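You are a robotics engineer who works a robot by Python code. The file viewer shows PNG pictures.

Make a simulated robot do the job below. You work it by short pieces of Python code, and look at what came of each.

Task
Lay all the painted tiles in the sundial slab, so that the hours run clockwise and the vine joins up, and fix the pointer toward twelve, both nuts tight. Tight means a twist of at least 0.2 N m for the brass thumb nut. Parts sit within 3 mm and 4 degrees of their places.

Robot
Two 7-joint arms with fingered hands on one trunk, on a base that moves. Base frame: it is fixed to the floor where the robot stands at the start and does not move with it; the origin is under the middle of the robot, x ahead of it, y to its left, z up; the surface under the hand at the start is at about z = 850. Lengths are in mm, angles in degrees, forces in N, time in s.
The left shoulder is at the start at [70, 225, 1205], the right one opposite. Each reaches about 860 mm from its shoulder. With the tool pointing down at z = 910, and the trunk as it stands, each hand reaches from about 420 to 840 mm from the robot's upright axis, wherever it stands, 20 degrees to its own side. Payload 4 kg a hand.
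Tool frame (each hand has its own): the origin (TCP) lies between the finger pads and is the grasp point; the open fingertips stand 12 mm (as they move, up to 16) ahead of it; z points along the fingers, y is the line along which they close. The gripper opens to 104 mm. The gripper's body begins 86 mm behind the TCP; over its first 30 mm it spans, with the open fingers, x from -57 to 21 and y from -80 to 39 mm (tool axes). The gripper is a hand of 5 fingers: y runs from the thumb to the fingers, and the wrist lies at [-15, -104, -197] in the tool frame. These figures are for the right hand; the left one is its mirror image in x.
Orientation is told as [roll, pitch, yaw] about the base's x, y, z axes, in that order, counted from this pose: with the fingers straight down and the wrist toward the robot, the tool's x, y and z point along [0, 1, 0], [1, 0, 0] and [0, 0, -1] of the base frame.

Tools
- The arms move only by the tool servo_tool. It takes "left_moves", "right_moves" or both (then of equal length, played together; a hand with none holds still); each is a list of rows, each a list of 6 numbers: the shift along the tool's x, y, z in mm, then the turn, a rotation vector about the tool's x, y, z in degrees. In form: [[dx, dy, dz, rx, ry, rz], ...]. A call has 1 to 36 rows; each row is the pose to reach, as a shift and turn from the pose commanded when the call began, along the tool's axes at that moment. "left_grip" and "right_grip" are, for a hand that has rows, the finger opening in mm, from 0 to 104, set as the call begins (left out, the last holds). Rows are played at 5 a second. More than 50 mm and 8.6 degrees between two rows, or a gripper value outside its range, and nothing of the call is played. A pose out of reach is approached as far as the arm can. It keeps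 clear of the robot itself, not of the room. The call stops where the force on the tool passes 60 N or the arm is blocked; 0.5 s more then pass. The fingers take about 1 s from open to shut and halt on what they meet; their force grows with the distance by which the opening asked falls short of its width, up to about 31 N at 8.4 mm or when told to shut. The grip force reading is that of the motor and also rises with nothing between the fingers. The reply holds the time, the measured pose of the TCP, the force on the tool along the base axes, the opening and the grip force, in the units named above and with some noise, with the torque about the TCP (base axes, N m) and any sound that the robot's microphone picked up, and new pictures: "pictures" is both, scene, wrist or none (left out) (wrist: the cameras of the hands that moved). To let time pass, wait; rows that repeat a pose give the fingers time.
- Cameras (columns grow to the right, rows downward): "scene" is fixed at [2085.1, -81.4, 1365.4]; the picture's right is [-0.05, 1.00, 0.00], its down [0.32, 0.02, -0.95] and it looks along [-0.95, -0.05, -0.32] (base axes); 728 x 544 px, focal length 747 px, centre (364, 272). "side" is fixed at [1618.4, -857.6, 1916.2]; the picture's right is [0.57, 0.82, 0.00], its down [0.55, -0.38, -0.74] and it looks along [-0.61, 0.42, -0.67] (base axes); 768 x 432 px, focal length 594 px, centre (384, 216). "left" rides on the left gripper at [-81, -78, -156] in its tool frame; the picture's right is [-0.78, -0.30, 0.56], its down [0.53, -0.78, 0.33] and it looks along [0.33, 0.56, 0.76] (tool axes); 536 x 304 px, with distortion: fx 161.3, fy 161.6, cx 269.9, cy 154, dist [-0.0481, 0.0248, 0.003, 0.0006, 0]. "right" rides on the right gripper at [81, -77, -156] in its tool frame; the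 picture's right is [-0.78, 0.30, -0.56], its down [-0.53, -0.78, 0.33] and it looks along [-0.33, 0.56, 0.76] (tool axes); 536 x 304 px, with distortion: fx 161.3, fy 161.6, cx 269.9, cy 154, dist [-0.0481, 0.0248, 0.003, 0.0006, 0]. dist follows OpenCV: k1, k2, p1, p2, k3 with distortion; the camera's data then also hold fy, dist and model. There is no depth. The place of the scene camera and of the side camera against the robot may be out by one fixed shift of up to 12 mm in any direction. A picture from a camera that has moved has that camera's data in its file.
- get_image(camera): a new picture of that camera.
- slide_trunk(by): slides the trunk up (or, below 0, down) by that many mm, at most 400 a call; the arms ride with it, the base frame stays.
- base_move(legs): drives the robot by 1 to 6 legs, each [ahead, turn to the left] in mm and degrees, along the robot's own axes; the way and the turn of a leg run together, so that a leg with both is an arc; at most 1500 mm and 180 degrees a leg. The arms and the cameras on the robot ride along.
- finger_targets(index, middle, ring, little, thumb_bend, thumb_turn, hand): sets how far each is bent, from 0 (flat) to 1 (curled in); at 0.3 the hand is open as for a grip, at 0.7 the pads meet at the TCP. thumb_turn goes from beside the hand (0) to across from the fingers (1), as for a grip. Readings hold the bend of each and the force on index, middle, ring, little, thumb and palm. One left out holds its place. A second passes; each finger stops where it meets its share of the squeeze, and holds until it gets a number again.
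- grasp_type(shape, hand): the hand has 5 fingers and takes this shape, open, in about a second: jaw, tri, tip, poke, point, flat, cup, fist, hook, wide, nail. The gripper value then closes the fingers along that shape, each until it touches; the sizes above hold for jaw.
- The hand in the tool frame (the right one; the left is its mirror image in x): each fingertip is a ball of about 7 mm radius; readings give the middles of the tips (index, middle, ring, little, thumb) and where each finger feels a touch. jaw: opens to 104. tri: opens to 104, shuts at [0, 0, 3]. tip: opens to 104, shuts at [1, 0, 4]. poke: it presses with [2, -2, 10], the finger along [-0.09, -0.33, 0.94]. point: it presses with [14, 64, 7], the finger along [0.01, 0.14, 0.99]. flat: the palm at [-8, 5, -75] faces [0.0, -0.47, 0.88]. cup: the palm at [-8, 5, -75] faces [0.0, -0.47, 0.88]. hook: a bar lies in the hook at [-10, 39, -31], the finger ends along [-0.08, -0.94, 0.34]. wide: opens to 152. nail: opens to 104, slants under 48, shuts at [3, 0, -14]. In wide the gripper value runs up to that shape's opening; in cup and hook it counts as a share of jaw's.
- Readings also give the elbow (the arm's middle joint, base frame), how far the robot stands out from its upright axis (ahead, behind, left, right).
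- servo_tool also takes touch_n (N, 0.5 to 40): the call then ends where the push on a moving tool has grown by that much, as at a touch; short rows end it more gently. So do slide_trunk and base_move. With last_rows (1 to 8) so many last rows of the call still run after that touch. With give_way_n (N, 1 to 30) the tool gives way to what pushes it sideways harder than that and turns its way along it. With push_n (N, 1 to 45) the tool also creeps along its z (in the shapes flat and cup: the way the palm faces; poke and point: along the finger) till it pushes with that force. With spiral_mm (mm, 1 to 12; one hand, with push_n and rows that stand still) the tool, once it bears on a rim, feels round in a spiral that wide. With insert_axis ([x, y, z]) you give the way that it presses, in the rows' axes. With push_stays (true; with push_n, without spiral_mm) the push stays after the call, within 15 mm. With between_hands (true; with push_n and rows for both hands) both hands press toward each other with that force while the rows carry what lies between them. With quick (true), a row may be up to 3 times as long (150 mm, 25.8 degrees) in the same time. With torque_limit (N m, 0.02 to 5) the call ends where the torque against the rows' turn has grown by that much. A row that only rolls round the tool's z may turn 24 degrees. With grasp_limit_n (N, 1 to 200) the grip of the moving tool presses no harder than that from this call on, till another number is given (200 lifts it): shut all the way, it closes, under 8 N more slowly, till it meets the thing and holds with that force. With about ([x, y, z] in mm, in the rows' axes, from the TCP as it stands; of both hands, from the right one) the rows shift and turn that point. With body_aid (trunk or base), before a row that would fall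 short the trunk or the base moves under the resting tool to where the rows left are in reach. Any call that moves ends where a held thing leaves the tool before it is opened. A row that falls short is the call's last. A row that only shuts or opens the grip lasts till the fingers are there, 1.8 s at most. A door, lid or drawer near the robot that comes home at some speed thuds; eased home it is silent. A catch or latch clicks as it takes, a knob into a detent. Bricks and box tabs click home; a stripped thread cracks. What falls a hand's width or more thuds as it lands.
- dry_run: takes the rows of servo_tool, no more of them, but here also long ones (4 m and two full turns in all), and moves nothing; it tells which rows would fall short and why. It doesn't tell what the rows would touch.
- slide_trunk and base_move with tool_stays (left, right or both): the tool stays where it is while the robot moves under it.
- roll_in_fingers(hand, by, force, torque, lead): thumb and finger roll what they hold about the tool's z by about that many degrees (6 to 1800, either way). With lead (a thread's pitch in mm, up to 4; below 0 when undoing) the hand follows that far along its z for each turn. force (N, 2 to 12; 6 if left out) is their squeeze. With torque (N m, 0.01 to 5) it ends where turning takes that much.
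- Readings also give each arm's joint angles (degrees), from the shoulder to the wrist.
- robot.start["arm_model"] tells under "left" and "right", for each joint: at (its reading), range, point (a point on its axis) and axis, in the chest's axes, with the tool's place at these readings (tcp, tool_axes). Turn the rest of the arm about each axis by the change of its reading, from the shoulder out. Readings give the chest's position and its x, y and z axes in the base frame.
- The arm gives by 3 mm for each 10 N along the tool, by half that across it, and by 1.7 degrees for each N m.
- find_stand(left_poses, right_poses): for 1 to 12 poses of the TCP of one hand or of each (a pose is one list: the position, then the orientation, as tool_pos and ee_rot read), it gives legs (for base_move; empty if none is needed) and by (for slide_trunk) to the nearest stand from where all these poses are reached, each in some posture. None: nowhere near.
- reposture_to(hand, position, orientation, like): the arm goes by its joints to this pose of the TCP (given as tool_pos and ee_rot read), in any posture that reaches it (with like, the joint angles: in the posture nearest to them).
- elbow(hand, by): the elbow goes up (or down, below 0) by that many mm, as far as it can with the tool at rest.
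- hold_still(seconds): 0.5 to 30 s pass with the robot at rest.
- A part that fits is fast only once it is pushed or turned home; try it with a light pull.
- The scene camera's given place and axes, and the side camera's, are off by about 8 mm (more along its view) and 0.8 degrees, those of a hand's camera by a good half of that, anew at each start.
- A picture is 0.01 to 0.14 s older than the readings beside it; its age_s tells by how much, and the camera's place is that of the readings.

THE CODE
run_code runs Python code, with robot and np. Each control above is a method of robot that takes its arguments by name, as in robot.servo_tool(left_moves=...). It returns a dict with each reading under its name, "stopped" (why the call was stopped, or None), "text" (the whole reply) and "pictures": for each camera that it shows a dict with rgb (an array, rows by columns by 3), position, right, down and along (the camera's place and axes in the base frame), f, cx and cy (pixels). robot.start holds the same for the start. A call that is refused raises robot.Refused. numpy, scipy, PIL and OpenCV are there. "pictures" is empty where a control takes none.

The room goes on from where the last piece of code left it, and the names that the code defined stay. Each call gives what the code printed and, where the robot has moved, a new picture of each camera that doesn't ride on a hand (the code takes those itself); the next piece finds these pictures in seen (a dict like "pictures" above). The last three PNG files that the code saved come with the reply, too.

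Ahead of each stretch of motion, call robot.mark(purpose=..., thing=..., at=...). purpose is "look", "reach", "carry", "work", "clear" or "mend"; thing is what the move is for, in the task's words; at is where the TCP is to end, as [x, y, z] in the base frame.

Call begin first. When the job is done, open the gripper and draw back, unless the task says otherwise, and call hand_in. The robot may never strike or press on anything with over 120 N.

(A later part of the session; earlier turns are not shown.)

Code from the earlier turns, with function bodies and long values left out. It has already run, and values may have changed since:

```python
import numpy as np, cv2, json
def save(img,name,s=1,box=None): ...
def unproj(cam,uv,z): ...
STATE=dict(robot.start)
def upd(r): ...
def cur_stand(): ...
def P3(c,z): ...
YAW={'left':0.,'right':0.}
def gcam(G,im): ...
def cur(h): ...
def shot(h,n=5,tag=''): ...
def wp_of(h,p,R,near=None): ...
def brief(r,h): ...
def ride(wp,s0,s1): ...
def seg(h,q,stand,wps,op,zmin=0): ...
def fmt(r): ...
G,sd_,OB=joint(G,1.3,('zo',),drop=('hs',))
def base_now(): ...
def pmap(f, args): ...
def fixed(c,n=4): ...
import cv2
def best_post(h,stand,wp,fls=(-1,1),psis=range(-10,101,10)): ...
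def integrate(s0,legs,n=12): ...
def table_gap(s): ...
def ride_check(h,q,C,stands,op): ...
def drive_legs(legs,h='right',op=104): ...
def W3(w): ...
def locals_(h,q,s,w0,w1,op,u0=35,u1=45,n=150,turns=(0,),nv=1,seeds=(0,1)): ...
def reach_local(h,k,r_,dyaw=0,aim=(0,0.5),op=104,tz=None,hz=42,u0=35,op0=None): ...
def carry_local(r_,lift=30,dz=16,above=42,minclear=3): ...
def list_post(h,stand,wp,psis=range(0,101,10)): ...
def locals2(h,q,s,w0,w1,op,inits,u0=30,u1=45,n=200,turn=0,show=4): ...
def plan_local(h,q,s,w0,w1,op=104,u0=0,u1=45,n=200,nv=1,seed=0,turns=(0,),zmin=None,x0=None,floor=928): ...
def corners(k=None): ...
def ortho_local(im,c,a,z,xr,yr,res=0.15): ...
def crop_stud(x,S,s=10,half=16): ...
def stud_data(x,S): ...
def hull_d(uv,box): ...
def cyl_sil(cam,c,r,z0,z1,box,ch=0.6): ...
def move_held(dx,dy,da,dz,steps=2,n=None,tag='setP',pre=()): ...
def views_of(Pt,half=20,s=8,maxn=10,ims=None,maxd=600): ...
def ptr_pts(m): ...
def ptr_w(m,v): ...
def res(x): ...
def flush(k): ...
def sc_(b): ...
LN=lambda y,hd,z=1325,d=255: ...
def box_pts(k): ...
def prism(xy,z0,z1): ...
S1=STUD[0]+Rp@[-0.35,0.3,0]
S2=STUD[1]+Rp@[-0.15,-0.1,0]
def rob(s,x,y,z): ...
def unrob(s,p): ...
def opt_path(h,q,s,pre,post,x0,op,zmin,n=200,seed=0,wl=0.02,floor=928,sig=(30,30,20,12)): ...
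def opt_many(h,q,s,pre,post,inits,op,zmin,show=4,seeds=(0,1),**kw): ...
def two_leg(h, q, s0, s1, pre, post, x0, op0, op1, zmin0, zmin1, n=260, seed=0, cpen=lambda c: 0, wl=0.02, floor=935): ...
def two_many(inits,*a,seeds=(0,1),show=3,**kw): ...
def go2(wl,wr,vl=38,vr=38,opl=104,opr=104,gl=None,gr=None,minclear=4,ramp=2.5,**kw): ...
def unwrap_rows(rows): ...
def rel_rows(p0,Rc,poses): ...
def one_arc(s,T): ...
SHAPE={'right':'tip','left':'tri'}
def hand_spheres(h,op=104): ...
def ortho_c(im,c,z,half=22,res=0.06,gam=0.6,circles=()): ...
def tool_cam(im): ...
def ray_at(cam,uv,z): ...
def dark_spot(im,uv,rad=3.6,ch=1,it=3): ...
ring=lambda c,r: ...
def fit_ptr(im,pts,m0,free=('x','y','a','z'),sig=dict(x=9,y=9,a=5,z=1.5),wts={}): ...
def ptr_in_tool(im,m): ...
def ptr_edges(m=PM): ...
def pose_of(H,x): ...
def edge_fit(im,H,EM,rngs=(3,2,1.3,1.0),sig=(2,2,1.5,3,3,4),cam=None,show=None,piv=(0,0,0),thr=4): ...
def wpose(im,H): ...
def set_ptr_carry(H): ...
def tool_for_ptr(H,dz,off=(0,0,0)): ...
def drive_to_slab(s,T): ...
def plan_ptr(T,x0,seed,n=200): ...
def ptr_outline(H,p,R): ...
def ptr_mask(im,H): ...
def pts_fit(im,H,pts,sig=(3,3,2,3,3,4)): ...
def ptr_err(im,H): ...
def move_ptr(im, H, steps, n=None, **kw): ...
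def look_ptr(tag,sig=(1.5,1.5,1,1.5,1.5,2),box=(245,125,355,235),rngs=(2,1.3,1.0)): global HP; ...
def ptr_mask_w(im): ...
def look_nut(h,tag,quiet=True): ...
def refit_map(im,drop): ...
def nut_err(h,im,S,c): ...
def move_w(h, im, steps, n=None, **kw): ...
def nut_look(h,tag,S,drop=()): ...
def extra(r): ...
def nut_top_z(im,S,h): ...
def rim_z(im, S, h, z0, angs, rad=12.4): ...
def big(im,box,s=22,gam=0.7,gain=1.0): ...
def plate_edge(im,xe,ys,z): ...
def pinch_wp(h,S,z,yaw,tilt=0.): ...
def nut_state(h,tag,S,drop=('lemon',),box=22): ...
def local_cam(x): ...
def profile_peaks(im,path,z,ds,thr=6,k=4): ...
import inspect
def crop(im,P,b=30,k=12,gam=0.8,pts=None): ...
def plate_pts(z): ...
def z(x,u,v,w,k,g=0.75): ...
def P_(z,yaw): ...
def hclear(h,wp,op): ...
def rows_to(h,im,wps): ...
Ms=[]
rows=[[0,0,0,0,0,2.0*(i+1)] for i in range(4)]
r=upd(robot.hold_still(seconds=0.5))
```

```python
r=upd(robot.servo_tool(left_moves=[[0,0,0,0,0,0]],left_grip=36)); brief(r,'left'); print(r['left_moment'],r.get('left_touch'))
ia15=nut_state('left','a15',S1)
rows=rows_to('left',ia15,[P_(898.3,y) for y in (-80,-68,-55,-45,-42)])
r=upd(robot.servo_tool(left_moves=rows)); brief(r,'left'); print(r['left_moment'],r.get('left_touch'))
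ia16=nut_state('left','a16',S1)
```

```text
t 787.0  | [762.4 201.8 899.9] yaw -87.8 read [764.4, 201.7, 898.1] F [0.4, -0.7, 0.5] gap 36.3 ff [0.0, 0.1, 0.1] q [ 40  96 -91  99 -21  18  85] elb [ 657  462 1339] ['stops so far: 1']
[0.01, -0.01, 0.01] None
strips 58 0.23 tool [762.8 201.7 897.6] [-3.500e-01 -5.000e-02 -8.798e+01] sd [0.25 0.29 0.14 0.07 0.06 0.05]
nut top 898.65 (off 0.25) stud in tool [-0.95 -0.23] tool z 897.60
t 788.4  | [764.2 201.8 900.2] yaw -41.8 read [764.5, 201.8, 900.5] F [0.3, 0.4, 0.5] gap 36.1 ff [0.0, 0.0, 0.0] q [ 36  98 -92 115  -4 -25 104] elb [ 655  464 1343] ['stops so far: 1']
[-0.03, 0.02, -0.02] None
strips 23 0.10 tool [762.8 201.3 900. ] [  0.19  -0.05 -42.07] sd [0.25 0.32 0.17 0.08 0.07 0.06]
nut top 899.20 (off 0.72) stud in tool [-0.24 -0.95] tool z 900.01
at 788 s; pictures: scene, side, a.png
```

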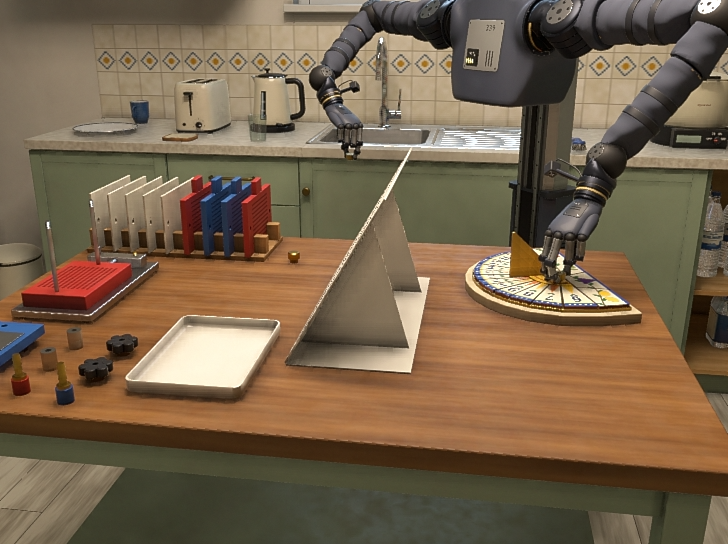

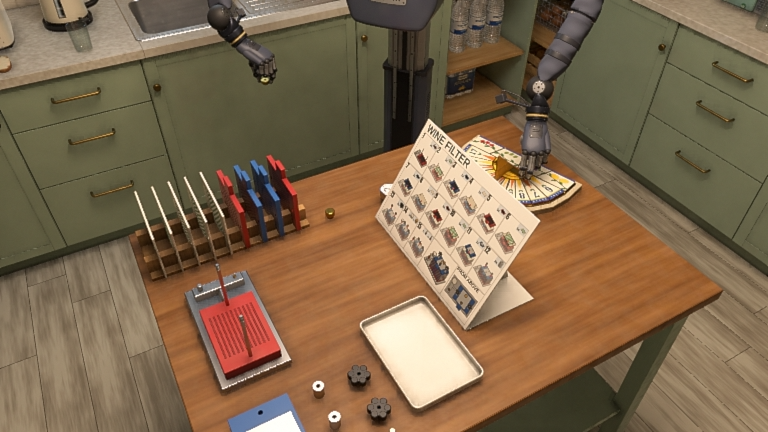

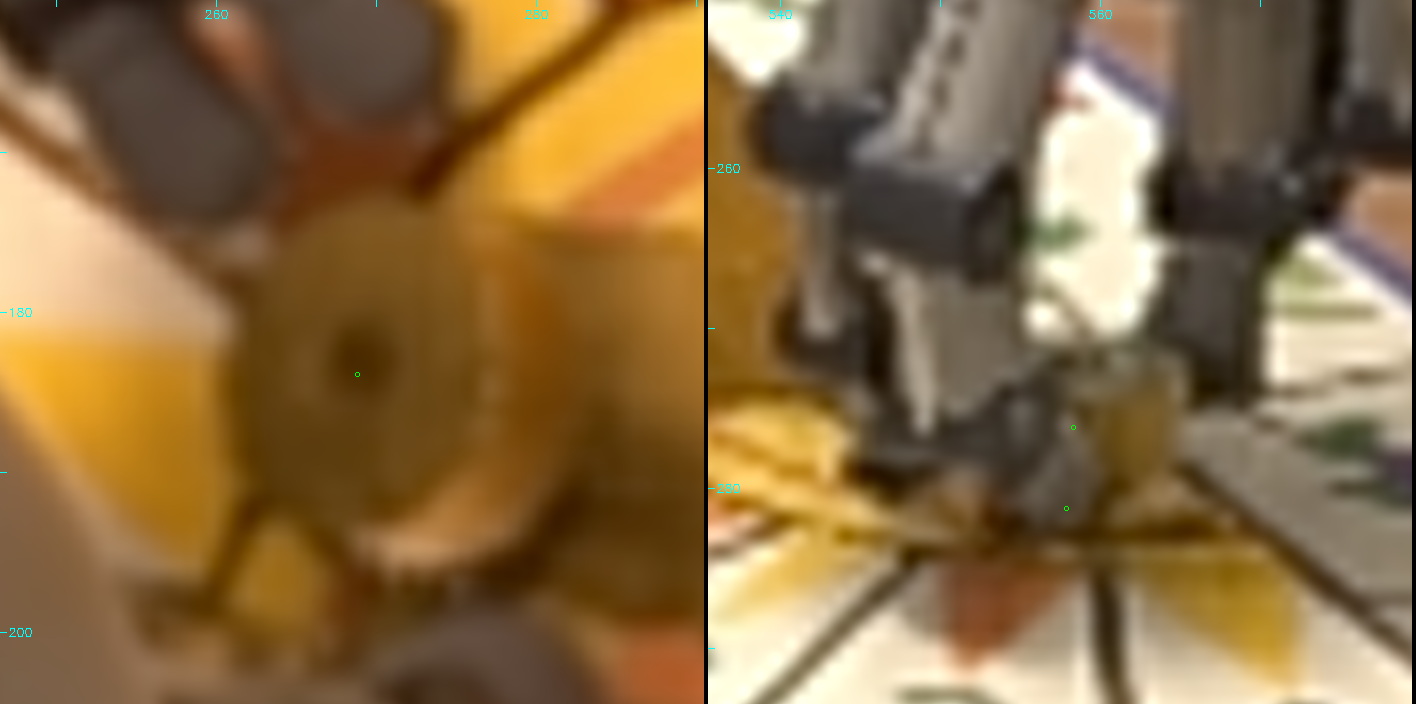

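```python
r=upd(robot.servo_tool(left_moves=[[-0.2,-0.4,2.0,0,0,0]]*6,left_grip=0,grasp_limit_n=32)); brief(r,'left'); print(r['left_moment'],r.get('left_touch'),r['left_fingertips'])
if min(r['left_finger forces'][i] for i in (0,1,4))>3:
    rows=[[0,0,0,0,0,2.0*(i+1)] for i in range(21)]
    r=upd(robot.servo_tool(left_moves=rows,torque_limit=0.33,about=[0,0,0])); brief(r,'left'); print(r['left_moment'],r.get('left_touch'),r['left_fingertips'],extra(r))
```

```text
t 790.0  | [761.5 202.2 898.6] yaw -42.1 read [762.3, 201.2, 896.7] F [-0.2, -0.6, 0.5] gap 14.4 ff [12.3, 9.3, 18.6] q [ 36  97 -92 115  -5 -25 105] elb [ 655  464 1343] ['stops so far: 1']
[-0.02, -0.01, 0.05] [[-6.0, 10.5, 4.9], [7.3, 9.9, 3.3], None, None, [-0.2, -10.6, 2.7]] [[-9.1, 14.1, 3.7], [10.0, 12.8, 3.3], [24.5, -7.4, -60.3], [36.1, -6.7, -66.3], [-0.6, -15.8, 2.6]]
t 797.3  | [761.  200.6 897.4] yaw -83.4 read [761.5, 201.3, 897.2] F [-3.1, -1.5, -0.7] gap 9.9 ff [10.8, 28.4, 34.4] q [  49   97 -101  101  -22   14   88] elb [ 652  465 1338] ['stops so far: 1']
[0.0, -0.08, 0.32] [[-8.0, 7.1, 3.5], [6.6, 10.5, 4.5], None, None, [-5.0, -8.9, 0.5]] [[-11.1, 10.3, 3.0], [9.4, 13.4, 4.3], [24.6, -5.2, -64.7], [36.5, -5.4, -69.5], [-5.4, -9.8, 0.5]] ['t: 797.3', "left joints allow a turn about the tool's z of: [270.0, -170.0]", 'stops so far: 1']
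at 797 s; pictures: scene, side
```

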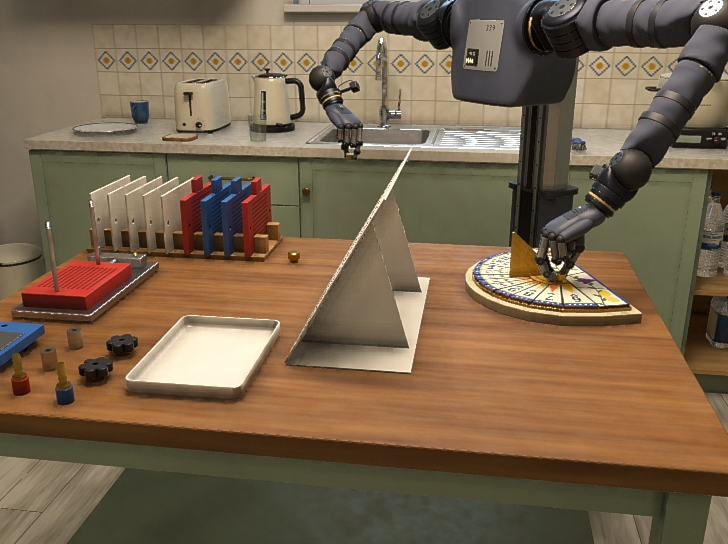

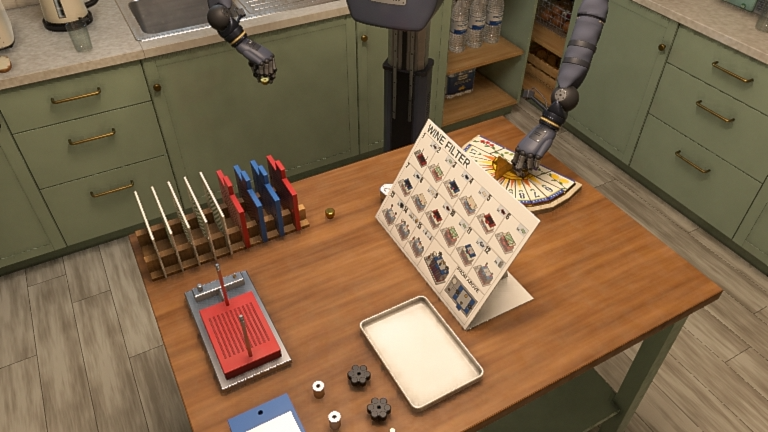

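```python
robot.mark(purpose='clear',thing='brass thumb nut (far stud)',at=[715,230,1000])
r=upd(robot.servo_tool(left_moves=[[0,0,0,0,0,0]],left_grip=44)); brief(r,'left'); print(r['left_moment'],r.get('left_touch'),r['left_fingertips'])
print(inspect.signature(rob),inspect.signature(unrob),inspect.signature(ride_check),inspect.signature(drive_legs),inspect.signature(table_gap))
b=base_now(); print(b,cur_stand())
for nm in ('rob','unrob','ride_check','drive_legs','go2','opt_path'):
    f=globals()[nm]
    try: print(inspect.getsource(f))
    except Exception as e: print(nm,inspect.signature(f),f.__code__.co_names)
```

```text
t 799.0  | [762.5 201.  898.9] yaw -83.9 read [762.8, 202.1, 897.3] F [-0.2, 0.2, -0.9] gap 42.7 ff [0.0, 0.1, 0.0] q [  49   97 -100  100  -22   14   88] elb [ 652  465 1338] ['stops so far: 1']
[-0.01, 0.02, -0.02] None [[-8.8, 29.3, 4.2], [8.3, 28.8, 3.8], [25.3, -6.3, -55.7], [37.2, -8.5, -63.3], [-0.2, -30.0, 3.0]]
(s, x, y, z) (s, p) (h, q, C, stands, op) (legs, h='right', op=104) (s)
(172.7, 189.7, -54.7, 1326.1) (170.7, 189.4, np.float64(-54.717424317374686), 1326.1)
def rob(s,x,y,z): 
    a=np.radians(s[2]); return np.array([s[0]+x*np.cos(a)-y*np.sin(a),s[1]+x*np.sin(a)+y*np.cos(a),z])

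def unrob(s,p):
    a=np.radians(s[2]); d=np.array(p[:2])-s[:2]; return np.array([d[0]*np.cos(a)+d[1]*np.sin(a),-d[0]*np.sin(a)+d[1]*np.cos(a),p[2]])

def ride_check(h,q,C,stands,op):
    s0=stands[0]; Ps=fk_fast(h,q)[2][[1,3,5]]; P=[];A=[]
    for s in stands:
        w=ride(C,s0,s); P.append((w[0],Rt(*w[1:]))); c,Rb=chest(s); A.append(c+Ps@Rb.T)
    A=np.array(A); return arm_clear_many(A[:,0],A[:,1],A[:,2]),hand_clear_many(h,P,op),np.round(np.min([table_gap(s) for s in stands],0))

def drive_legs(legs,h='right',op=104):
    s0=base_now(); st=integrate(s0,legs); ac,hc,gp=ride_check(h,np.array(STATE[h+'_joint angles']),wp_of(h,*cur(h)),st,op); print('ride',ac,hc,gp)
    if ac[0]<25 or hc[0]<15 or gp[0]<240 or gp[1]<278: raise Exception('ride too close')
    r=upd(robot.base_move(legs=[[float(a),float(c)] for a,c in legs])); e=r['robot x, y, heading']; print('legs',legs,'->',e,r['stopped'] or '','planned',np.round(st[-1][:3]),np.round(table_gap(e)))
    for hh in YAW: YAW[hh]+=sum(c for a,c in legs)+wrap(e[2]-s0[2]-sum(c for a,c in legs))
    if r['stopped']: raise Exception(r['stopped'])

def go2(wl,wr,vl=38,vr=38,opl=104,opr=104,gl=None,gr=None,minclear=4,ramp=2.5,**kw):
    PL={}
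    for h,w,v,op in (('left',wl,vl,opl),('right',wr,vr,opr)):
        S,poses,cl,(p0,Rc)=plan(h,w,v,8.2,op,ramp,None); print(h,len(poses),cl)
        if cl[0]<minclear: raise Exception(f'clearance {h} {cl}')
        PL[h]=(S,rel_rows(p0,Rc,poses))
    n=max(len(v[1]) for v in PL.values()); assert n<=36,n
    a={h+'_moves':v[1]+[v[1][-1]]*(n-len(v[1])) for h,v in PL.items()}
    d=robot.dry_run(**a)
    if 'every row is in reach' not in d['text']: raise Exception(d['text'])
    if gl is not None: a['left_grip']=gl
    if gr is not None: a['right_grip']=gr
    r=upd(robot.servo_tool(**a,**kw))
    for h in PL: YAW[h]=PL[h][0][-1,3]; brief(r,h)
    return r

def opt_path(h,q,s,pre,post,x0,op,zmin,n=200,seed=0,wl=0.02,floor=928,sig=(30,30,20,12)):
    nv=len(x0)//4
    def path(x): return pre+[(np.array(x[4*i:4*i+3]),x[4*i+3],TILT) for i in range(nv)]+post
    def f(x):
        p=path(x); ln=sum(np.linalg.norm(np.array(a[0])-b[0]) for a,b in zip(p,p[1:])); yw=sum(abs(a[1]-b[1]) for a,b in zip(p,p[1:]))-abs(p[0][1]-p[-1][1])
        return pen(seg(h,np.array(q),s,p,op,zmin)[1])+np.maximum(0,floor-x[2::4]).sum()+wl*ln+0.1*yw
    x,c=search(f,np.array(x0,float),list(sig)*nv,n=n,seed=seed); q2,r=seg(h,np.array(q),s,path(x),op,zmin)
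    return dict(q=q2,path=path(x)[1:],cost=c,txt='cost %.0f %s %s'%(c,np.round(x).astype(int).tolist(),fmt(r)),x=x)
at 799 s; pictures: scene, side
```

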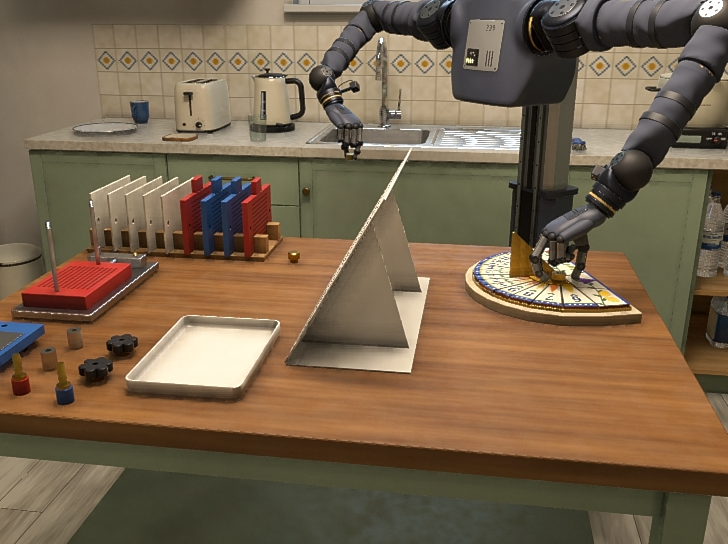

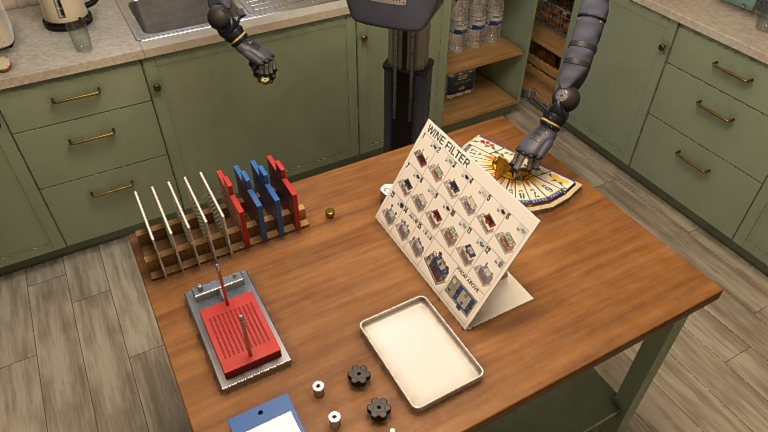

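```python
s0=base_now(); qL=np.array(STATE['left_joint angles']); qR=np.array(STATE['right_joint angles'])
wL=wp_of('left',*cur('left')); wR=wp_of('right',*cur('right')); print(wL,wR)
for tgt,ry in (((300,430,1000),-29),((300,400,1000),-29),((320,400,1000),-20),((330,440,1000),-15)):
    wps=[wL,(wL[0]+[1,1,22],wL[1]+3,0),(wL[0]+[-5,10,65],wL[1]+5,0),(rob(s0,*tgt),s0[2]+ry,0)]
    q2,rr=seg('left',qL,s0,wps,44); print('L',tgt,ry,fmt(rr))
def PB(z,yaw): return pinch_wp('right',S2,z,yaw,0.)
for hd in (0,10,20,30,40,50):
    s1=(s0[0],s0[1],hd,s0[3]); st=integrate(s0,[[0,hd-s0[2]]])
    print('hd',hd,'rideR',ride_check('right',qR,wR,st,25),'rideL',ride_check('left',q2,wps[-1],st,44))
    w1=ride(wR,s0,s1)
    path=[w1,(P3(S2[:2],985)+[-45,-10,0],112,0),PB(935,112),PB(909,112),PB(900,112)]
    q3,rr=seg('right',qR,s1,path,25); print('   ',np.round(w1[0]),round(w1[1]),fmt(rr))
    SHAPE['right']='tri'
    q4,rr=seg('right',q3,s1,[PB(900,112),PB(898,128),PB(898,100),PB(898,80)],25); print('    turn',fmt(rr))
    SHAPE['right']='tip'
```

```text
(array([762.49223327, 200.97765309, 898.8842421 ]), np.float64(-83.91666044585492), np.float64(-0.2729453995633518), np.float64(0.35879741810544336)) (array([  51.33891789, -236.1292342 ,  984.04987139]), np.float64(42.60058500521116), np.float64(-0.9160453688986996), np.float64(-0.06974167409768646))
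L (300, 430, 1000) -29 m27(J4) arm 173 table hand 13 ptr body 232 err 1 dq 11 n 4 q [29, 114, -77, 125, -42, 9, 115]
L (300, 400, 1000) -29 m22(J4) arm 172 table hand 13 ptr body 203 err 1 dq 10 n 6 q [17, 115, -68, 130, -44, 1, 120]
L (320, 400, 1000) -20 m21(J4) arm 172 table hand 13 ptr body 192 err 1 dq 10 n 6 q [-1, 117, -54, 131, -37, -10, 125]
L (330, 440, 1000) -15 m27(J4) arm 172 table hand 13 ptr body 225 err 1 dq 12 n 4 q [5, 116, -58, 125, -39, -6, 130]
hd 0 rideR ((np.float64(128.34568496315956), 'racktab'), (np.float64(89.42399960847862), 'rack'), array([270., 329.])) rideL ((np.float64(257.22198412005423), 'table'), (np.float64(33.025117442309806), 'ptr'), array([270., 329.]))
    [ 450. -155.  984.] 97 m27(J4) arm 3 card hand 8 stud2 body 150 err 1 dq 6 n 15 q [57, 18, -75, 66, -84, 68, 104]
    turn m26(J7) arm 9 card hand 7 stud2 body 252 err 1 dq 8 n 7 q [54, 26, -78, 82, -101, 49, 146]
hd 10 rideR ((np.float64(101.43748640307297), 'card'), (np.float64(87.8196110596993), 'card'), array([270., 329.])) rideL ((np.float64(257.22198412005423), 'table'), (np.float64(33.025117442309806), 'ptr'), array([270., 329.]))
    [ 506. -102.  984.] 107 m29(J4) arm -1 card hand 8 stud2 body 167 err 1 dq 5 n 12 q [54, 33, -74, 78, -83, 63, 110]
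    turn m19(J7) arm -6 card hand 7 stud2 body 234 err 1 dq 9 n 7 q [51, 40, -76, 92, -104, 45, 153]
hd 20 rideR ((np.float64(33.66102150398535), 'card'), (np.float64(31.935770357779347), 'card'), array([270., 329.])) rideL ((np.float64(257.22198412005423), 'table'), (np.float64(33.025117442309806), 'ptr'), array([270., 329.]))
    [551. -40. 984.] 117 m30(J4) arm -5 card hand 8 stud2 body 182 err 1 dq 6 n 11 q [50, 48, -72, 88, -81, 57, 113]
    turn m13(J7) arm -17 card hand 7 stud2 body 214 err 1 dq 10 n 7 q [47, 55, -75, 101, -105, 39, 159]
hd 30 rideR ((np.float64(20.345684963159556), 'card'), (np.float64(12.141576756888682), 'card'), array([270., 329.])) rideL ((np.float64(257.22198412005423), 'table'), (np.float64(33.025117442309806), 'ptr'), array([270., 329.]))
    [585.  30. 984.] 127 m31(J4) arm -3 card hand 8 stud2 body 196 err 1 dq 7 n 8 q [45, 63, -72, 96, -76, 49, 113]
    turn m6(J7) arm -9 card hand 7 stud2 body 204 err 1 dq 11 n 7 q [42, 69, -76, 108, -107, 30, 166]
hd 40 rideR ((np.float64(20.345684963159556), 'card'), (np.float64(11.689820017424495), 'card'), array([270., 329.])) rideL ((np.float64(257.22198412005423), 'table'), (np.float64(33.025117442309806), 'ptr'), array([270., 329.]))
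    [607. 104. 984.] 137 m30(J4) arm 15 card hand 8 stud2 body 203 err 1 dq 9 n 6 q [39, 78, -75, 102, -67, 38, 107]
    turn m1(J7) arm 12 card hand 7 stud2 body 206 err 1 dq 19 n 7 q [21, 82, -61, 113, -110, 20, 171]
hd 50 rideR ((np.float64(20.345684963159556), 'card'), (np.float64(13.470010773697027), 'card'), array([270., 329.])) rideL ((np.float64(257.22198412005423), 'table'), (np.float64(33.025117442309806), 'ptr'), array([270., 329.]))
    [615. 180. 984.] 147 m27(J4) arm 43 card hand 8 stud2 body 204 err 1 dq 4 n 7 q [39, 91, -85, 106, -48, 28, 92]
    turn m1(J7) arm 35 card hand 7 stud2 body 220 err 2 dq 77 n 7 q [99, 99, -146, 116, -110, 13, 171]
at 799 s; pictures: none, as the robot has not moved
```

```python
for yaw in range(-130,151,10):
    o=[]
    for sh,op in (('tip',33),('tri',36)):
        SHAPE['right']=sh; d=hclear('right',PB(898.5,yaw),op); o.append(d.get('ptr'))
    SHAPE['right']='tip'
    print(yaw,o,end=' | ')
    for hd in (-70,-55,-40,-20,0,20):
        bp=best_post('right',(s0[0],s0[1],hd,s0[3]),PB(899,yaw))
        print(hd,(bp[1:] if bp[1] is not None else None),end=' ')
    print()
```

```text
-130 [11.5, 10.4] | -70 None -55 None -40 None -20 None 0 (1, 90, 8, 2, 98) 20 (1, 60, 26, 6, 110) 
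-120 [14.2, 13.2] | -70 None -55 None -40 None -20 None 0 (1, 80, 8, 2, 90) 20 (1, 60, 26, 6, 112) 
-110 [17.4, 16.6] | -70 None -55 None -40 None -20 None 0 (1, 80, 10, 2, 85) 20 (1, 60, 26, 6, 115) 
-100 [20.7, 20.2] | -70 None -55 None -40 None -20 None 0 (1, 80, 12, 2, 80) 20 (1, 60, 26, 6, 119) 
-90 [24.2, 23.9] | -70 None -55 None -40 None -20 None 0 (1, 80, 14, 2, 76) 20 (1, 60, 27, 6, 120) 
-80 [18.3, 18.3] | -70 None -55 None -40 None -20 (-1, 100, -13, 2, 156) 0 (1, 80, 16, 2, 71) 20 (1, 60, 27, 3, 117) 
-70 [10.2, 9.8] | -70 None -55 None -40 None -20 (-1, 100, -7, 2, 135) 0 (-1, 80, 18, 6, 67) 20 (1, 60, 27, 3, 111) 
-60 [7.0, 1.5] | -70 None -55 None -40 None -20 (-1, 100, -2, 2, 128) 0 (-1, 80, 20, 6, 61) 20 (1, 60, 26, 3, 104) 
-50 [2.2, -5.9] | -70 None -55 None -40 (-1, 100, -28, 2, 156) -20 (-1, 100, 1, 2, 129) 0 (-1, 80, 23, 6, 60) 20 (1, 60, 25, 3, 99) 
-40 [-0.4, -2.7] | -70 None -55 None -40 (-1, 100, -20, 2, 156) -20 (-1, 100, 5, 2, 120) 0 (-1, 80, 26, 2, 60) 20 (1, 70, 26, 6, 74) 
-30 [3.4, -3.4] | -70 None -55 None -40 (-1, 100, -15, 2, 156) -20 (-1, 100, 8, 2, 116) 0 (-1, 80, 29, 2, 59) 20 (1, 70, 29, 5, 74) 
-20 [2.8, -4.2] | -70 None -55 (-1, 100, -30, 2, 156) -40 (-1, 100, -11, 2, 145) -20 (-1, 100, 12, 2, 118) 0 (-1, 80, 32, 2, 61) 20 (-1, 70, 32, 3, 66) 
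-10 [0.8, 0.5] | -70 None -55 (-1, 100, -26, 2, 149) -40 (-1, 100, -8, 2, 130) -20 (-1, 100, 15, 2, 111) 0 (-1, 70, 32, 2, 58) 20 (-1, 70, 32, 3, 47) 
0 [1.9, 1.2] | -70 None -55 (-1, 100, -23, 2, 146) -40 (-1, 100, -5, 2, 128) -20 (-1, 100, 18, 2, 103) 0 (-1, 70, 33, 3, 57) 20 (-1, 70, 32, 3, 46) 
10 [-1.6, -1.6] | -70 None -55 (-1, 100, -21, 2, 142) -40 (-1, 100, -3, 2, 124) -20 (-1, 100, 21, 2, 99) 0 (-1, 70, 33, 3, 56) 20 (-1, 70, 32, 3, 46) 
20 [-8.4, -8.4] | -70 None -55 (-1, 100, -21, 2, 128) -40 (-1, 100, -1, 2, 117) -20 (-1, 100, 23, 2, 93) 0 (-1, 70, 34, 3, 55) 20 (-1, 100, 38, 4, 56) 
30 [-3.8, -3.8] | -70 None -55 (-1, 100, -22, 2, 117) -40 (-1, 100, -1, 2, 105) -20 (-1, 100, 24, 2, 86) 0 (-1, 70, 34, 3, 50) 20 (-1, 100, 38, 4, 52) 
40 [-0.1, -0.1] | -70 None -55 (-1, 100, -25, 2, 110) -40 (-1, 100, -1, 2, 95) -20 (-1, 100, 25, 2, 77) 0 (-1, 70, 35, 3, 45) 20 (-1, 100, 39, 4, 44) 
50 [0.9, 0.9] | -70 None -55 None -40 (-1, 100, -2, 2, 88) -20 (-1, 100, 25, 2, 66) 0 (-1, 100, 51, 2, 46) 20 (-1, 100, 41, 4, 35) 
60 [5.1, 5.1] | -70 None -55 None -40 (-1, 100, -5, 2, 77) -20 (-1, 100, 24, 2, 54) 0 (-1, 100, 51, 2, 35) 20 (-1, 60, 24, 3, 35) 
70 [9.8, 8.6] | -70 None -55 None -40 (-1, 100, -11, 2, 67) -20 (-1, 100, 22, 2, 41) 0 (-1, 60, 28, 3, 31) 20 (-1, 60, 25, 3, 35) 
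80 [14.9, 11.8] | -70 None -55 None -40 None -20 (-1, 100, 20, 2, 37) 0 (1, 50, 19, 3, 41) 20 (-1, 60, 26, 3, 34) 
90 [18.7, 15.5] | -70 None -55 None -40 None -20 (-1, 100, 16, 2, 46) 0 (1, 50, 20, 3, 39) 20 (-1, 60, 27, 3, 33) 
100 [20.1, 19.7] | -70 None -55 None -40 None -20 (-1, 100, 11, 2, 40) 0 (1, 50, 21, 3, 36) 20 (-1, 60, 28, 3, 32) 
110 [21.2, 23.6] | -70 None -55 None -40 None -20 (-1, 100, 5, 2, 53) 0 (1, 50, 21, 3, 38) 20 (-1, 60, 25, 5, 31) 
120 [16.7, 16.7] | -70 None -55 None -40 None -20 None 0 (1, 60, 31, 3, 42) 20 (-1, 60, 22, 5, 33) 
130 [9.9, 9.9] | -70 None -55 None -40 None -20 None 0 (1, 60, 29, 2, 42) 20 (1, 60, 31, 3, 47) 
140 [8.7, 8.2] | -70 None -55 None -40 None -20 None 0 (-1, 70, 26, 5, 39) 20 (1, 60, 31, 3, 57) 
150 [4.0, 3.4] | -70 None -55 None -40 None -20 None 0 (-1, 100, 25, 2, 41) 20 (1, 60, 32, 3, 55)
at 799 s; pictures: none, as the robot has not moved
```

```python
def trial(a):
    hd,tz,dx,dy=a
    s1=(s0[0]+dx,s0[1]+dy,hd,tz); sA=(s0[0],s0[1],s0[2],tz); wA=(wR[0]+[0,0,tz-s0[3]],)+tuple(wR[1:])
    st=integrate(sA,[[0,hd-s0[2]]]); rc=ride_check('right',qR,wA,st,25)
    w1=ride(wA,sA,s1)
    path=[w1,(P3(S2[:2],990)+[-45,0,0],110,0),PB(935,110),PB(909,110),PB(900,110)]
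    SHAPE['right']='tip'; q3,r1=seg('right',qR,s1,path,25)
    SHAPE['right']='tri'; q4,r2=seg('right',q3,s1,[PB(900,110),PB(898,122),PB(898,100),PB(898,84)],25); SHAPE['right']='tip'
    return '%s ride %.0f %.0f | %s | %s'%(a,rc[0][0],rc[1][0],fmt(r1),fmt(r2))
for t in pmap(trial,[(hd,tz,0,0) for tz in (1326,1385,1435) for hd in (-25,-15,-5,5,20,35,45)]): print(t)
print([ (dy,np.round(table_gap((s0[0],s0[1]+dy,0,1326)))) for dy in range(-100,400,50)])
```

```text
(-25, 1326, 0, 0) ride 145 95 | m1(J2) arm 40 card hand 8 stud2 body 92 err 47 dq 56 n 20 q [54, -22, -52, 25, -114, 80, 88] | m1(J2) arm 33 card hand 6 stud2 body 250 err 88 dq 119 n 6 q [86, -22, -146, 49, 5, 35, 86]
(-15, 1326, 0, 0) ride 128 93 | m16(J2) arm 29 card hand 8 stud2 body 110 err 1 dq 7 n 18 q [60, -7, -77, 42, -84, 73, 94] | m9(J2) arm 32 card hand 6 stud2 body 262 err 1 dq 8 n 6 q [57, 3, -79, 62, -94, 56, 128]
(-5, 1326, 0, 0) ride 128 93 | m25(J4) arm 12 card hand 8 stud2 body 128 err 1 dq 6 n 16 q [58, 10, -76, 60, -85, 69, 103] | m29(J2) arm 17 card hand 6 stud2 body 261 err 1 dq 8 n 6 q [55, 18, -78, 75, -97, 53, 136]
(5, 1326, 0, 0) ride 128 89 | m27(J4) arm 1 card hand 8 stud2 body 146 err 1 dq 5 n 14 q [55, 26, -74, 73, -84, 64, 110] | m29(J7) arm 2 card hand 6 stud2 body 248 err 1 dq 8 n 6 q [53, 32, -76, 86, -99, 49, 143]
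(20, 1326, 0, 0) ride 34 32 | m29(J4) arm -7 card hand 8 stud2 body 171 err 1 dq 6 n 11 q [50, 49, -72, 89, -82, 56, 115] | m20(J7) arm -13 card hand 6 stud2 body 218 err 1 dq 9 n 6 q [47, 54, -74, 99, -101, 40, 152]
(35, 1326, 0, 0) ride 20 -1 | m30(J4) arm 2 card hand 8 stud2 body 195 err 1 dq 8 n 7 q [42, 71, -73, 100, -73, 42, 113] | m13(J7) arm 1 card hand 6 stud2 body 209 err 1 dq 12 n 6 q [41, 76, -77, 109, -100, 25, 159]
(45, 1326, 0, 0) ride 20 -2 | m27(J4) arm 30 card hand 8 stud2 body 202 err 1 dq 8 n 7 q [37, 85, -79, 105, -59, 31, 103] | m10(J7) arm 25 card hand 6 stud2 body 218 err 1 dq 19 n 6 q [36, 89, -83, 114, -99, 12, 162]
(-25, 1385, 0, 0) ride 187 114 | m-5(J4) arm 45 card hand 8 stud2 body 91 err 67 dq 45 n 20 q [75, -22, -146, 37, -1, 48, 63] | m1(J2) arm 48 card hand 6 stud2 body 274 err 55 dq 5 n 6 q [75, -22, -146, 40, 1, 35, 83]
(-15, 1385, 0, 0) ride 187 104 | m7(J2) arm 35 card hand 8 stud2 body 109 err 1 dq 10 n 18 q [57, -16, -76, 20, -84, 71, 80] | m-8(J4) arm 35 card hand 6 stud2 body 285 err 570 dq 72 n 6 q [78, -10, -139, 50, -10, 30, 91]
(-5, 1385, 0, 0) ride 187 107 | m25(J4) arm 20 card hand 8 stud2 body 128 err 1 dq 7 n 16 q [54, 6, -76, 48, -85, 66, 94] | m23(J2) arm 24 card hand 6 stud2 body 284 err 1 dq 8 n 6 q [51, 14, -78, 65, -95, 48, 128]
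(5, 1385, 0, 0) ride 160 107 | m27(J4) arm 9 card hand 8 stud2 body 146 err 1 dq 6 n 14 q [51, 22, -75, 64, -84, 61, 102] | m36(J7) arm 9 card hand 6 stud2 body 272 err 1 dq 8 n 6 q [48, 29, -77, 77, -97, 44, 136]
(20, 1385, 0, 0) ride 79 40 | m29(J4) arm 3 card hand 8 stud2 body 172 err 1 dq 6 n 11 q [46, 44, -74, 80, -81, 52, 107] | m27(J7) arm -7 card hand 6 stud2 body 245 err 1 dq 10 n 6 q [43, 50, -77, 91, -99, 35, 145]
(35, 1385, 0, 0) ride 79 39 | m31(J4) arm 17 card hand 8 stud2 body 198 err 1 dq 8 n 7 q [38, 65, -75, 92, -71, 39, 106] | m18(J7) arm 15 card hand 6 stud2 body 237 err 1 dq 13 n 6 q [39, 70, -82, 101, -99, 19, 154]
(45, 1385, 0, 0) ride 79 38 | m30(J4) arm 41 card hand 8 stud2 body 204 err 1 dq 6 n 7 q [33, 78, -80, 97, -55, 28, 94] | m11(J7) arm 36 card hand 6 stud2 body 245 err 1 dq 32 n 6 q [46, 81, -100, 105, -101, 4, 161]
(-25, 1435, 0, 0) ride 237 130 | m-9(J4) arm 7 card hand 8 stud2 body 91 err 683 dq 292 n 20 q [50, -22, -146, 3, 163, -66, 171] | m-9(J4) arm 6 table hand 6 stud2 body 301 err 296 dq 70 n 6 q [33, -22, -71, 3, 163, -34, 171]
(-15, 1435, 0, 0) ride 237 121 | m-9(J4) arm 48 card hand 8 stud2 body 110 err 147 dq 94 n 19 q [96, 0, -146, 87, 12, 29, 49] | m-9(J4) arm 54 card hand 6 stud2 body 311 err 261 dq 84 n 6 q [54, -22, -90, 3, -62, 55, 85]
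(-5, 1435, 0, 0) ride 237 122 | m21(J4) arm 35 card hand 8 stud2 body 128 err 1 dq 9 n 17 q [52, -1, -75, 33, -83, 64, 83] | m-2(J4) arm 34 card hand 6 stud2 body 310 err 1 dq 15 n 6 q [48, 10, -78, 54, -92, 45, 118]
(5, 1435, 0, 0) ride 184 124 | m27(J4) arm 22 card hand 8 stud2 body 146 err 1 dq 7 n 15 q [48, 17, -75, 52, -83, 59, 93] | m32(J4) arm 18 card hand 6 stud2 body 299 err 1 dq 8 n 6 q [45, 25, -77, 67, -94, 41, 127]
(20, 1435, 0, 0) ride 129 62 | m30(J4) arm 15 card hand 8 stud2 body 174 err 1 dq 6 n 12 q [42, 40, -74, 71, -79, 50, 100] | m35(J7) arm 4 card hand 6 stud2 body 275 err 1 dq 9 n 6 q [40, 45, -78, 82, -95, 30, 137]
(35, 1435, 0, 0) ride 129 60 | m32(J4) arm 28 card hand 8 stud2 body 203 err 1 dq 6 n 9 q [35, 60, -76, 83, -67, 37, 98] | m28(J7) arm 25 card hand 6 stud2 body 268 err 1 dq 15 n 6 q [38, 64, -87, 92, -91, 13, 144]
(45, 1435, 0, 0) ride 129 57 | m33(J4) arm 49 card hand 8 stud2 body 208 err 1 dq 6 n 7 q [29, 72, -79, 88, -49, 26, 86] | m56(J4) arm 45 card hand 6 stud2 body 275 err 1 dq 6 n 6 q [33, 75, -91, 96, -51, 2, 109]
[(-100, array([260., 377.])), (-50, array([265., 350.])), (0, array([270., 329.])), (50, array([274., 315.])), (100, array([279., 309.])), (150, array([284., 310.])), (200, array([289., 315.])), (250, array([294., 321.])), (300, array([304., 335.])), (350, array([322., 355.]))]
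at 799 s; pictures: none, as the robot has not moved
```

```python
sd=fixed('side'); cs=gcam(G,sd)
for uv,z_ in (((632,170),0),((760,265),0),((600,22),900),((760,88),900),((150,228),0),((380,165),0),((20,90),900),((330,32),900)): print(uv,z_,np.round(unproj(cs,np.array(uv,float),z_)))
for t in pmap(trial,[(hd,tz,0,0) for tz in (1410,1430) for hd in (42,46,50,55)]): print(t)
tz=1430; sA=(s0[0],s0[1],s0[2],tz); wLA=(wL[0]+[0,0,tz-s0[3]],)+tuple(wL[1:])
print(ride_check('left',qL,wL,[(s0[0],s0[1],s0[2],z_) for z_ in np.linspace(s0[3],tz,12)],44), ride_check('left',qL,wLA,integrate(sA,[[0,102]]),44))
print(np.round(ride(wLA,sA,(s0[0],s0[1],47,tz))[0]))
```

```text
(632, 170) 0 [ 318. 1629.    0.]
(760, 265) 0 [1082. 1538.    0.]
(600, 22) 900 [ 230. 1142.  900.]
(760, 88) 900 [ 879. 1185.  900.]
(150, 228) 0 [-653. -619.    0.]
(380, 165) 0 [-458.  547.    0.]
(20, 90) 900 [-473. -876.  900.]
(330, 32) 900 [-286.  194.  900.]
(42, 1410, 0, 0) ride 104 46 | m32(J4) arm 38 card hand 8 stud2 body 206 err 1 dq 8 n 7 q [33, 72, -78, 91, -59, 30, 95] | m19(J7) arm 34 card hand 6 stud2 body 256 err 1 dq 25 n 6 q [45, 75, -100, 100, -93, 5, 153]
(46, 1410, 0, 0) ride 104 48 | m32(J4) arm 48 card hand 8 stud2 body 206 err 1 dq 5 n 7 q [31, 76, -81, 93, -49, 26, 88] | m51(J4) arm 43 card hand 6 stud2 body 260 err 1 dq 14 n 6 q [46, 79, -105, 101, -58, 0, 120]
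(50, 1410, 0, 0) ride 104 39 | m31(J4) arm 58 card hand 8 stud2 body 206 err 1 dq 6 n 8 q [32, 81, -87, 94, -35, 22, 76] | m50(J4) arm 54 card hand 6 stud2 body 266 err 1 dq 9 n 6 q [11, 82, -69, 102, -11, 0, 70]
(55, 1410, 0, 0) ride 104 52 | m29(J4) arm 69 card hand 8 stud2 body 205 err 1 dq 8 n 8 q [43, 85, -106, 96, -9, 19, 53] | m49(J4) arm 67 card hand 6 stud2 body 275 err 0 dq 28 n 6 q [15, 87, -81, 103, 84, 9, -21]
(42, 1430, 0, 0) ride 124 57 | m32(J4) arm 41 card hand 8 stud2 body 207 err 1 dq 7 n 7 q [31, 69, -78, 88, -57, 29, 92] | m37(J7) arm 37 card hand 6 stud2 body 268 err 1 dq 16 n 6 q [46, 72, -103, 96, -76, 2, 135]
(46, 1430, 0, 0) ride 124 55 | m32(J4) arm 50 card hand 8 stud2 body 207 err 1 dq 6 n 7 q [29, 74, -80, 89, -47, 25, 84] | m55(J4) arm 46 card hand 6 stud2 body 273 err 1 dq 6 n 6 q [32, 76, -90, 97, -46, 1, 104]
(50, 1430, 0, 0) ride 124 57 | m32(J4) arm 60 card hand 8 stud2 body 207 err 1 dq 6 n 8 q [29, 78, -86, 91, -32, 22, 72] | m54(J4) arm 55 card hand 6 stud2 body 278 err 1 dq 8 n 6 q [7, 79, -66, 98, -9, 1, 66]
(55, 1430, 0, 0) ride 124 57 | m31(J4) arm 72 card hand 8 stud2 body 206 err 1 dq 7 n 9 q [40, 82, -105, 92, -2, 20, 46] | m49(J3) arm 67 card hand 6 stud2 body 287 err 0 dq 23 n 6 q [1, 83, -67, 99, 77, 8, -16]
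((np.float64(154.33682939790083), 'table'), (np.float64(9.802331296335296), 'ptr'), array([270., 329.])) ((np.float64(258.2368293979009), 'table'), (np.float64(46.48582804173259), 'ptr'), array([270., 329.]))
[  42.  765. 1003.]
at 799 s; pictures: none, as the robot has not moved
```

```python
robot.mark(purpose='clear',thing='brass thumb nut (far stud)',at=[762.5,201,1003])
r=upd(robot.slide_trunk(by=104)); brief(r,'left'); brief(r,'right'); print(r.get('left_touch'),r['chest position'],r['trunk travel left (down, up)'])
ia17=nut_state('left','a17',S1)
```

```text
t 800.9  | [ 762.3  201.  1001.6] yaw -83.7 read [762.9, 200.5, 1000.7] F [-0.7, -0.6, 0.0] gap 42.7 ff [0.0, 0.0, 0.1] q [ 47  97 -98 101 -22  14  88] elb [ 656  468 1440] ['stops so far: 1']
t 800.9  | [  52.6 -235.3 1086.9] yaw 42.6 read [51.2, -234.6, 1089.0] F [-0.5, 0.1, -0.4] gap 20.5 ff [2.9, 0.1, 3.1] q [ 42  96 -74 120 -58  54  85] elb [-244 -182 1443] ['stops so far: 1']
None [170.8, 189.6, 1427.7] [-924.0, 16.0]
strips 57 0.15 tool [ 761.9  201.1 1000.9] [  0.19  -0.12 -83.99] sd [0.45 0.5  0.26 0.08 0.09 0.06]
nut top 901.45 (off 0.10) stud in tool [ 0.05 -0.78] tool z 1000.87
at 801 s; pictures: scene, side, a.png
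```

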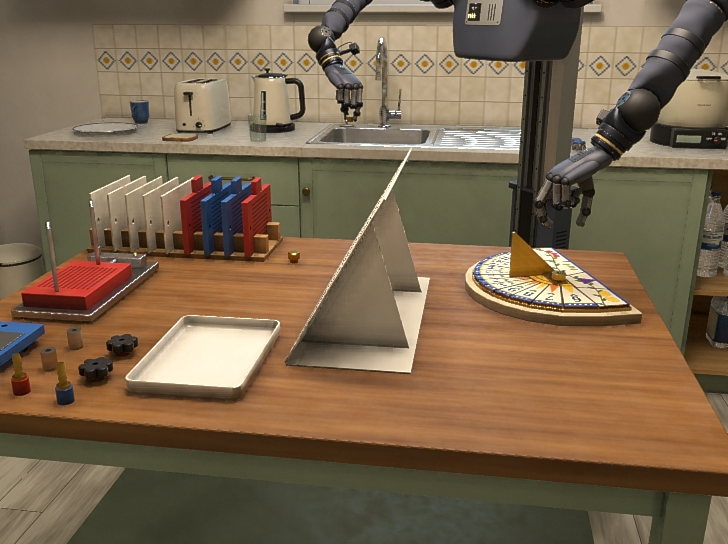

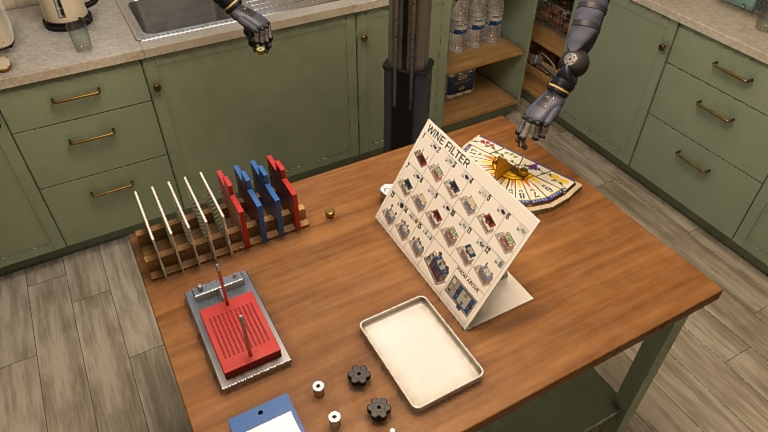

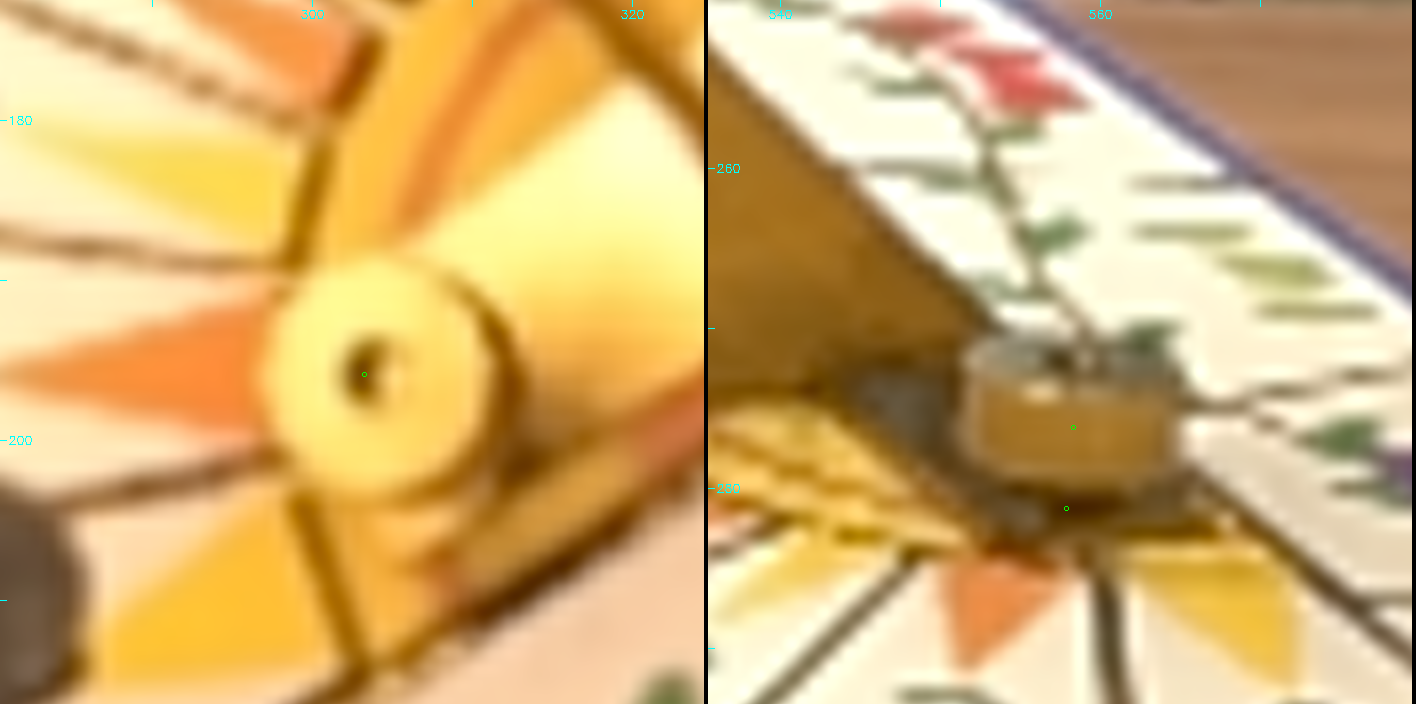

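```python
s0=base_now(); d=46-s0[2]
print(ride_check('left',np.array(STATE['left_joint angles']),wp_of('left',*cur('left')),integrate(s0,[[0,d]]),44))
robot.mark(purpose='carry',thing='second brass thumb nut',at=[float(S2[0]),float(S2[1]),903.0])
drive_legs([[0,round(float(d),1)]],'right',25)
print(base_now(),np.round(wp_of('right',*cur('right'))[0]),YAW,STATE['right_finger forces'],STATE.get('right_touch'))
ib0=shot('right',6,'b0')
save(cv2.resize(ib0['rgb'].astype(np.uint8),None,fx=2.4,fy=2.4,interpolation=cv2.INTER_CUBIC),'b.png')
```

```text
((np.float64(257.8013329665755), 'table'), (np.float64(45.58158750494408), 'ptr'), array([270., 329.]))
ride (np.float64(124.12953937717839), 'card') (np.float64(55.47092941431015), 'card') [270. 329.]
legs [[0, 100.7]] -> [170.3, 189.0, 45.6]  planned [173. 190.  46.] [272. 332.]
(170.3, 189.0, 45.6, 1428.4) [ 609.  147. 1087.] {'left': np.float64(16.55248983283731), 'right': np.float64(142.85383592372168)} [2.8, 0.0, 0.0, 0.0, 2.9, 0.0] [[-0.7, 10.2, 3.6], None, None, None, [-2.8, -11.2, 3.2]]
at 805 s; pictures: scene, side, b.png
```

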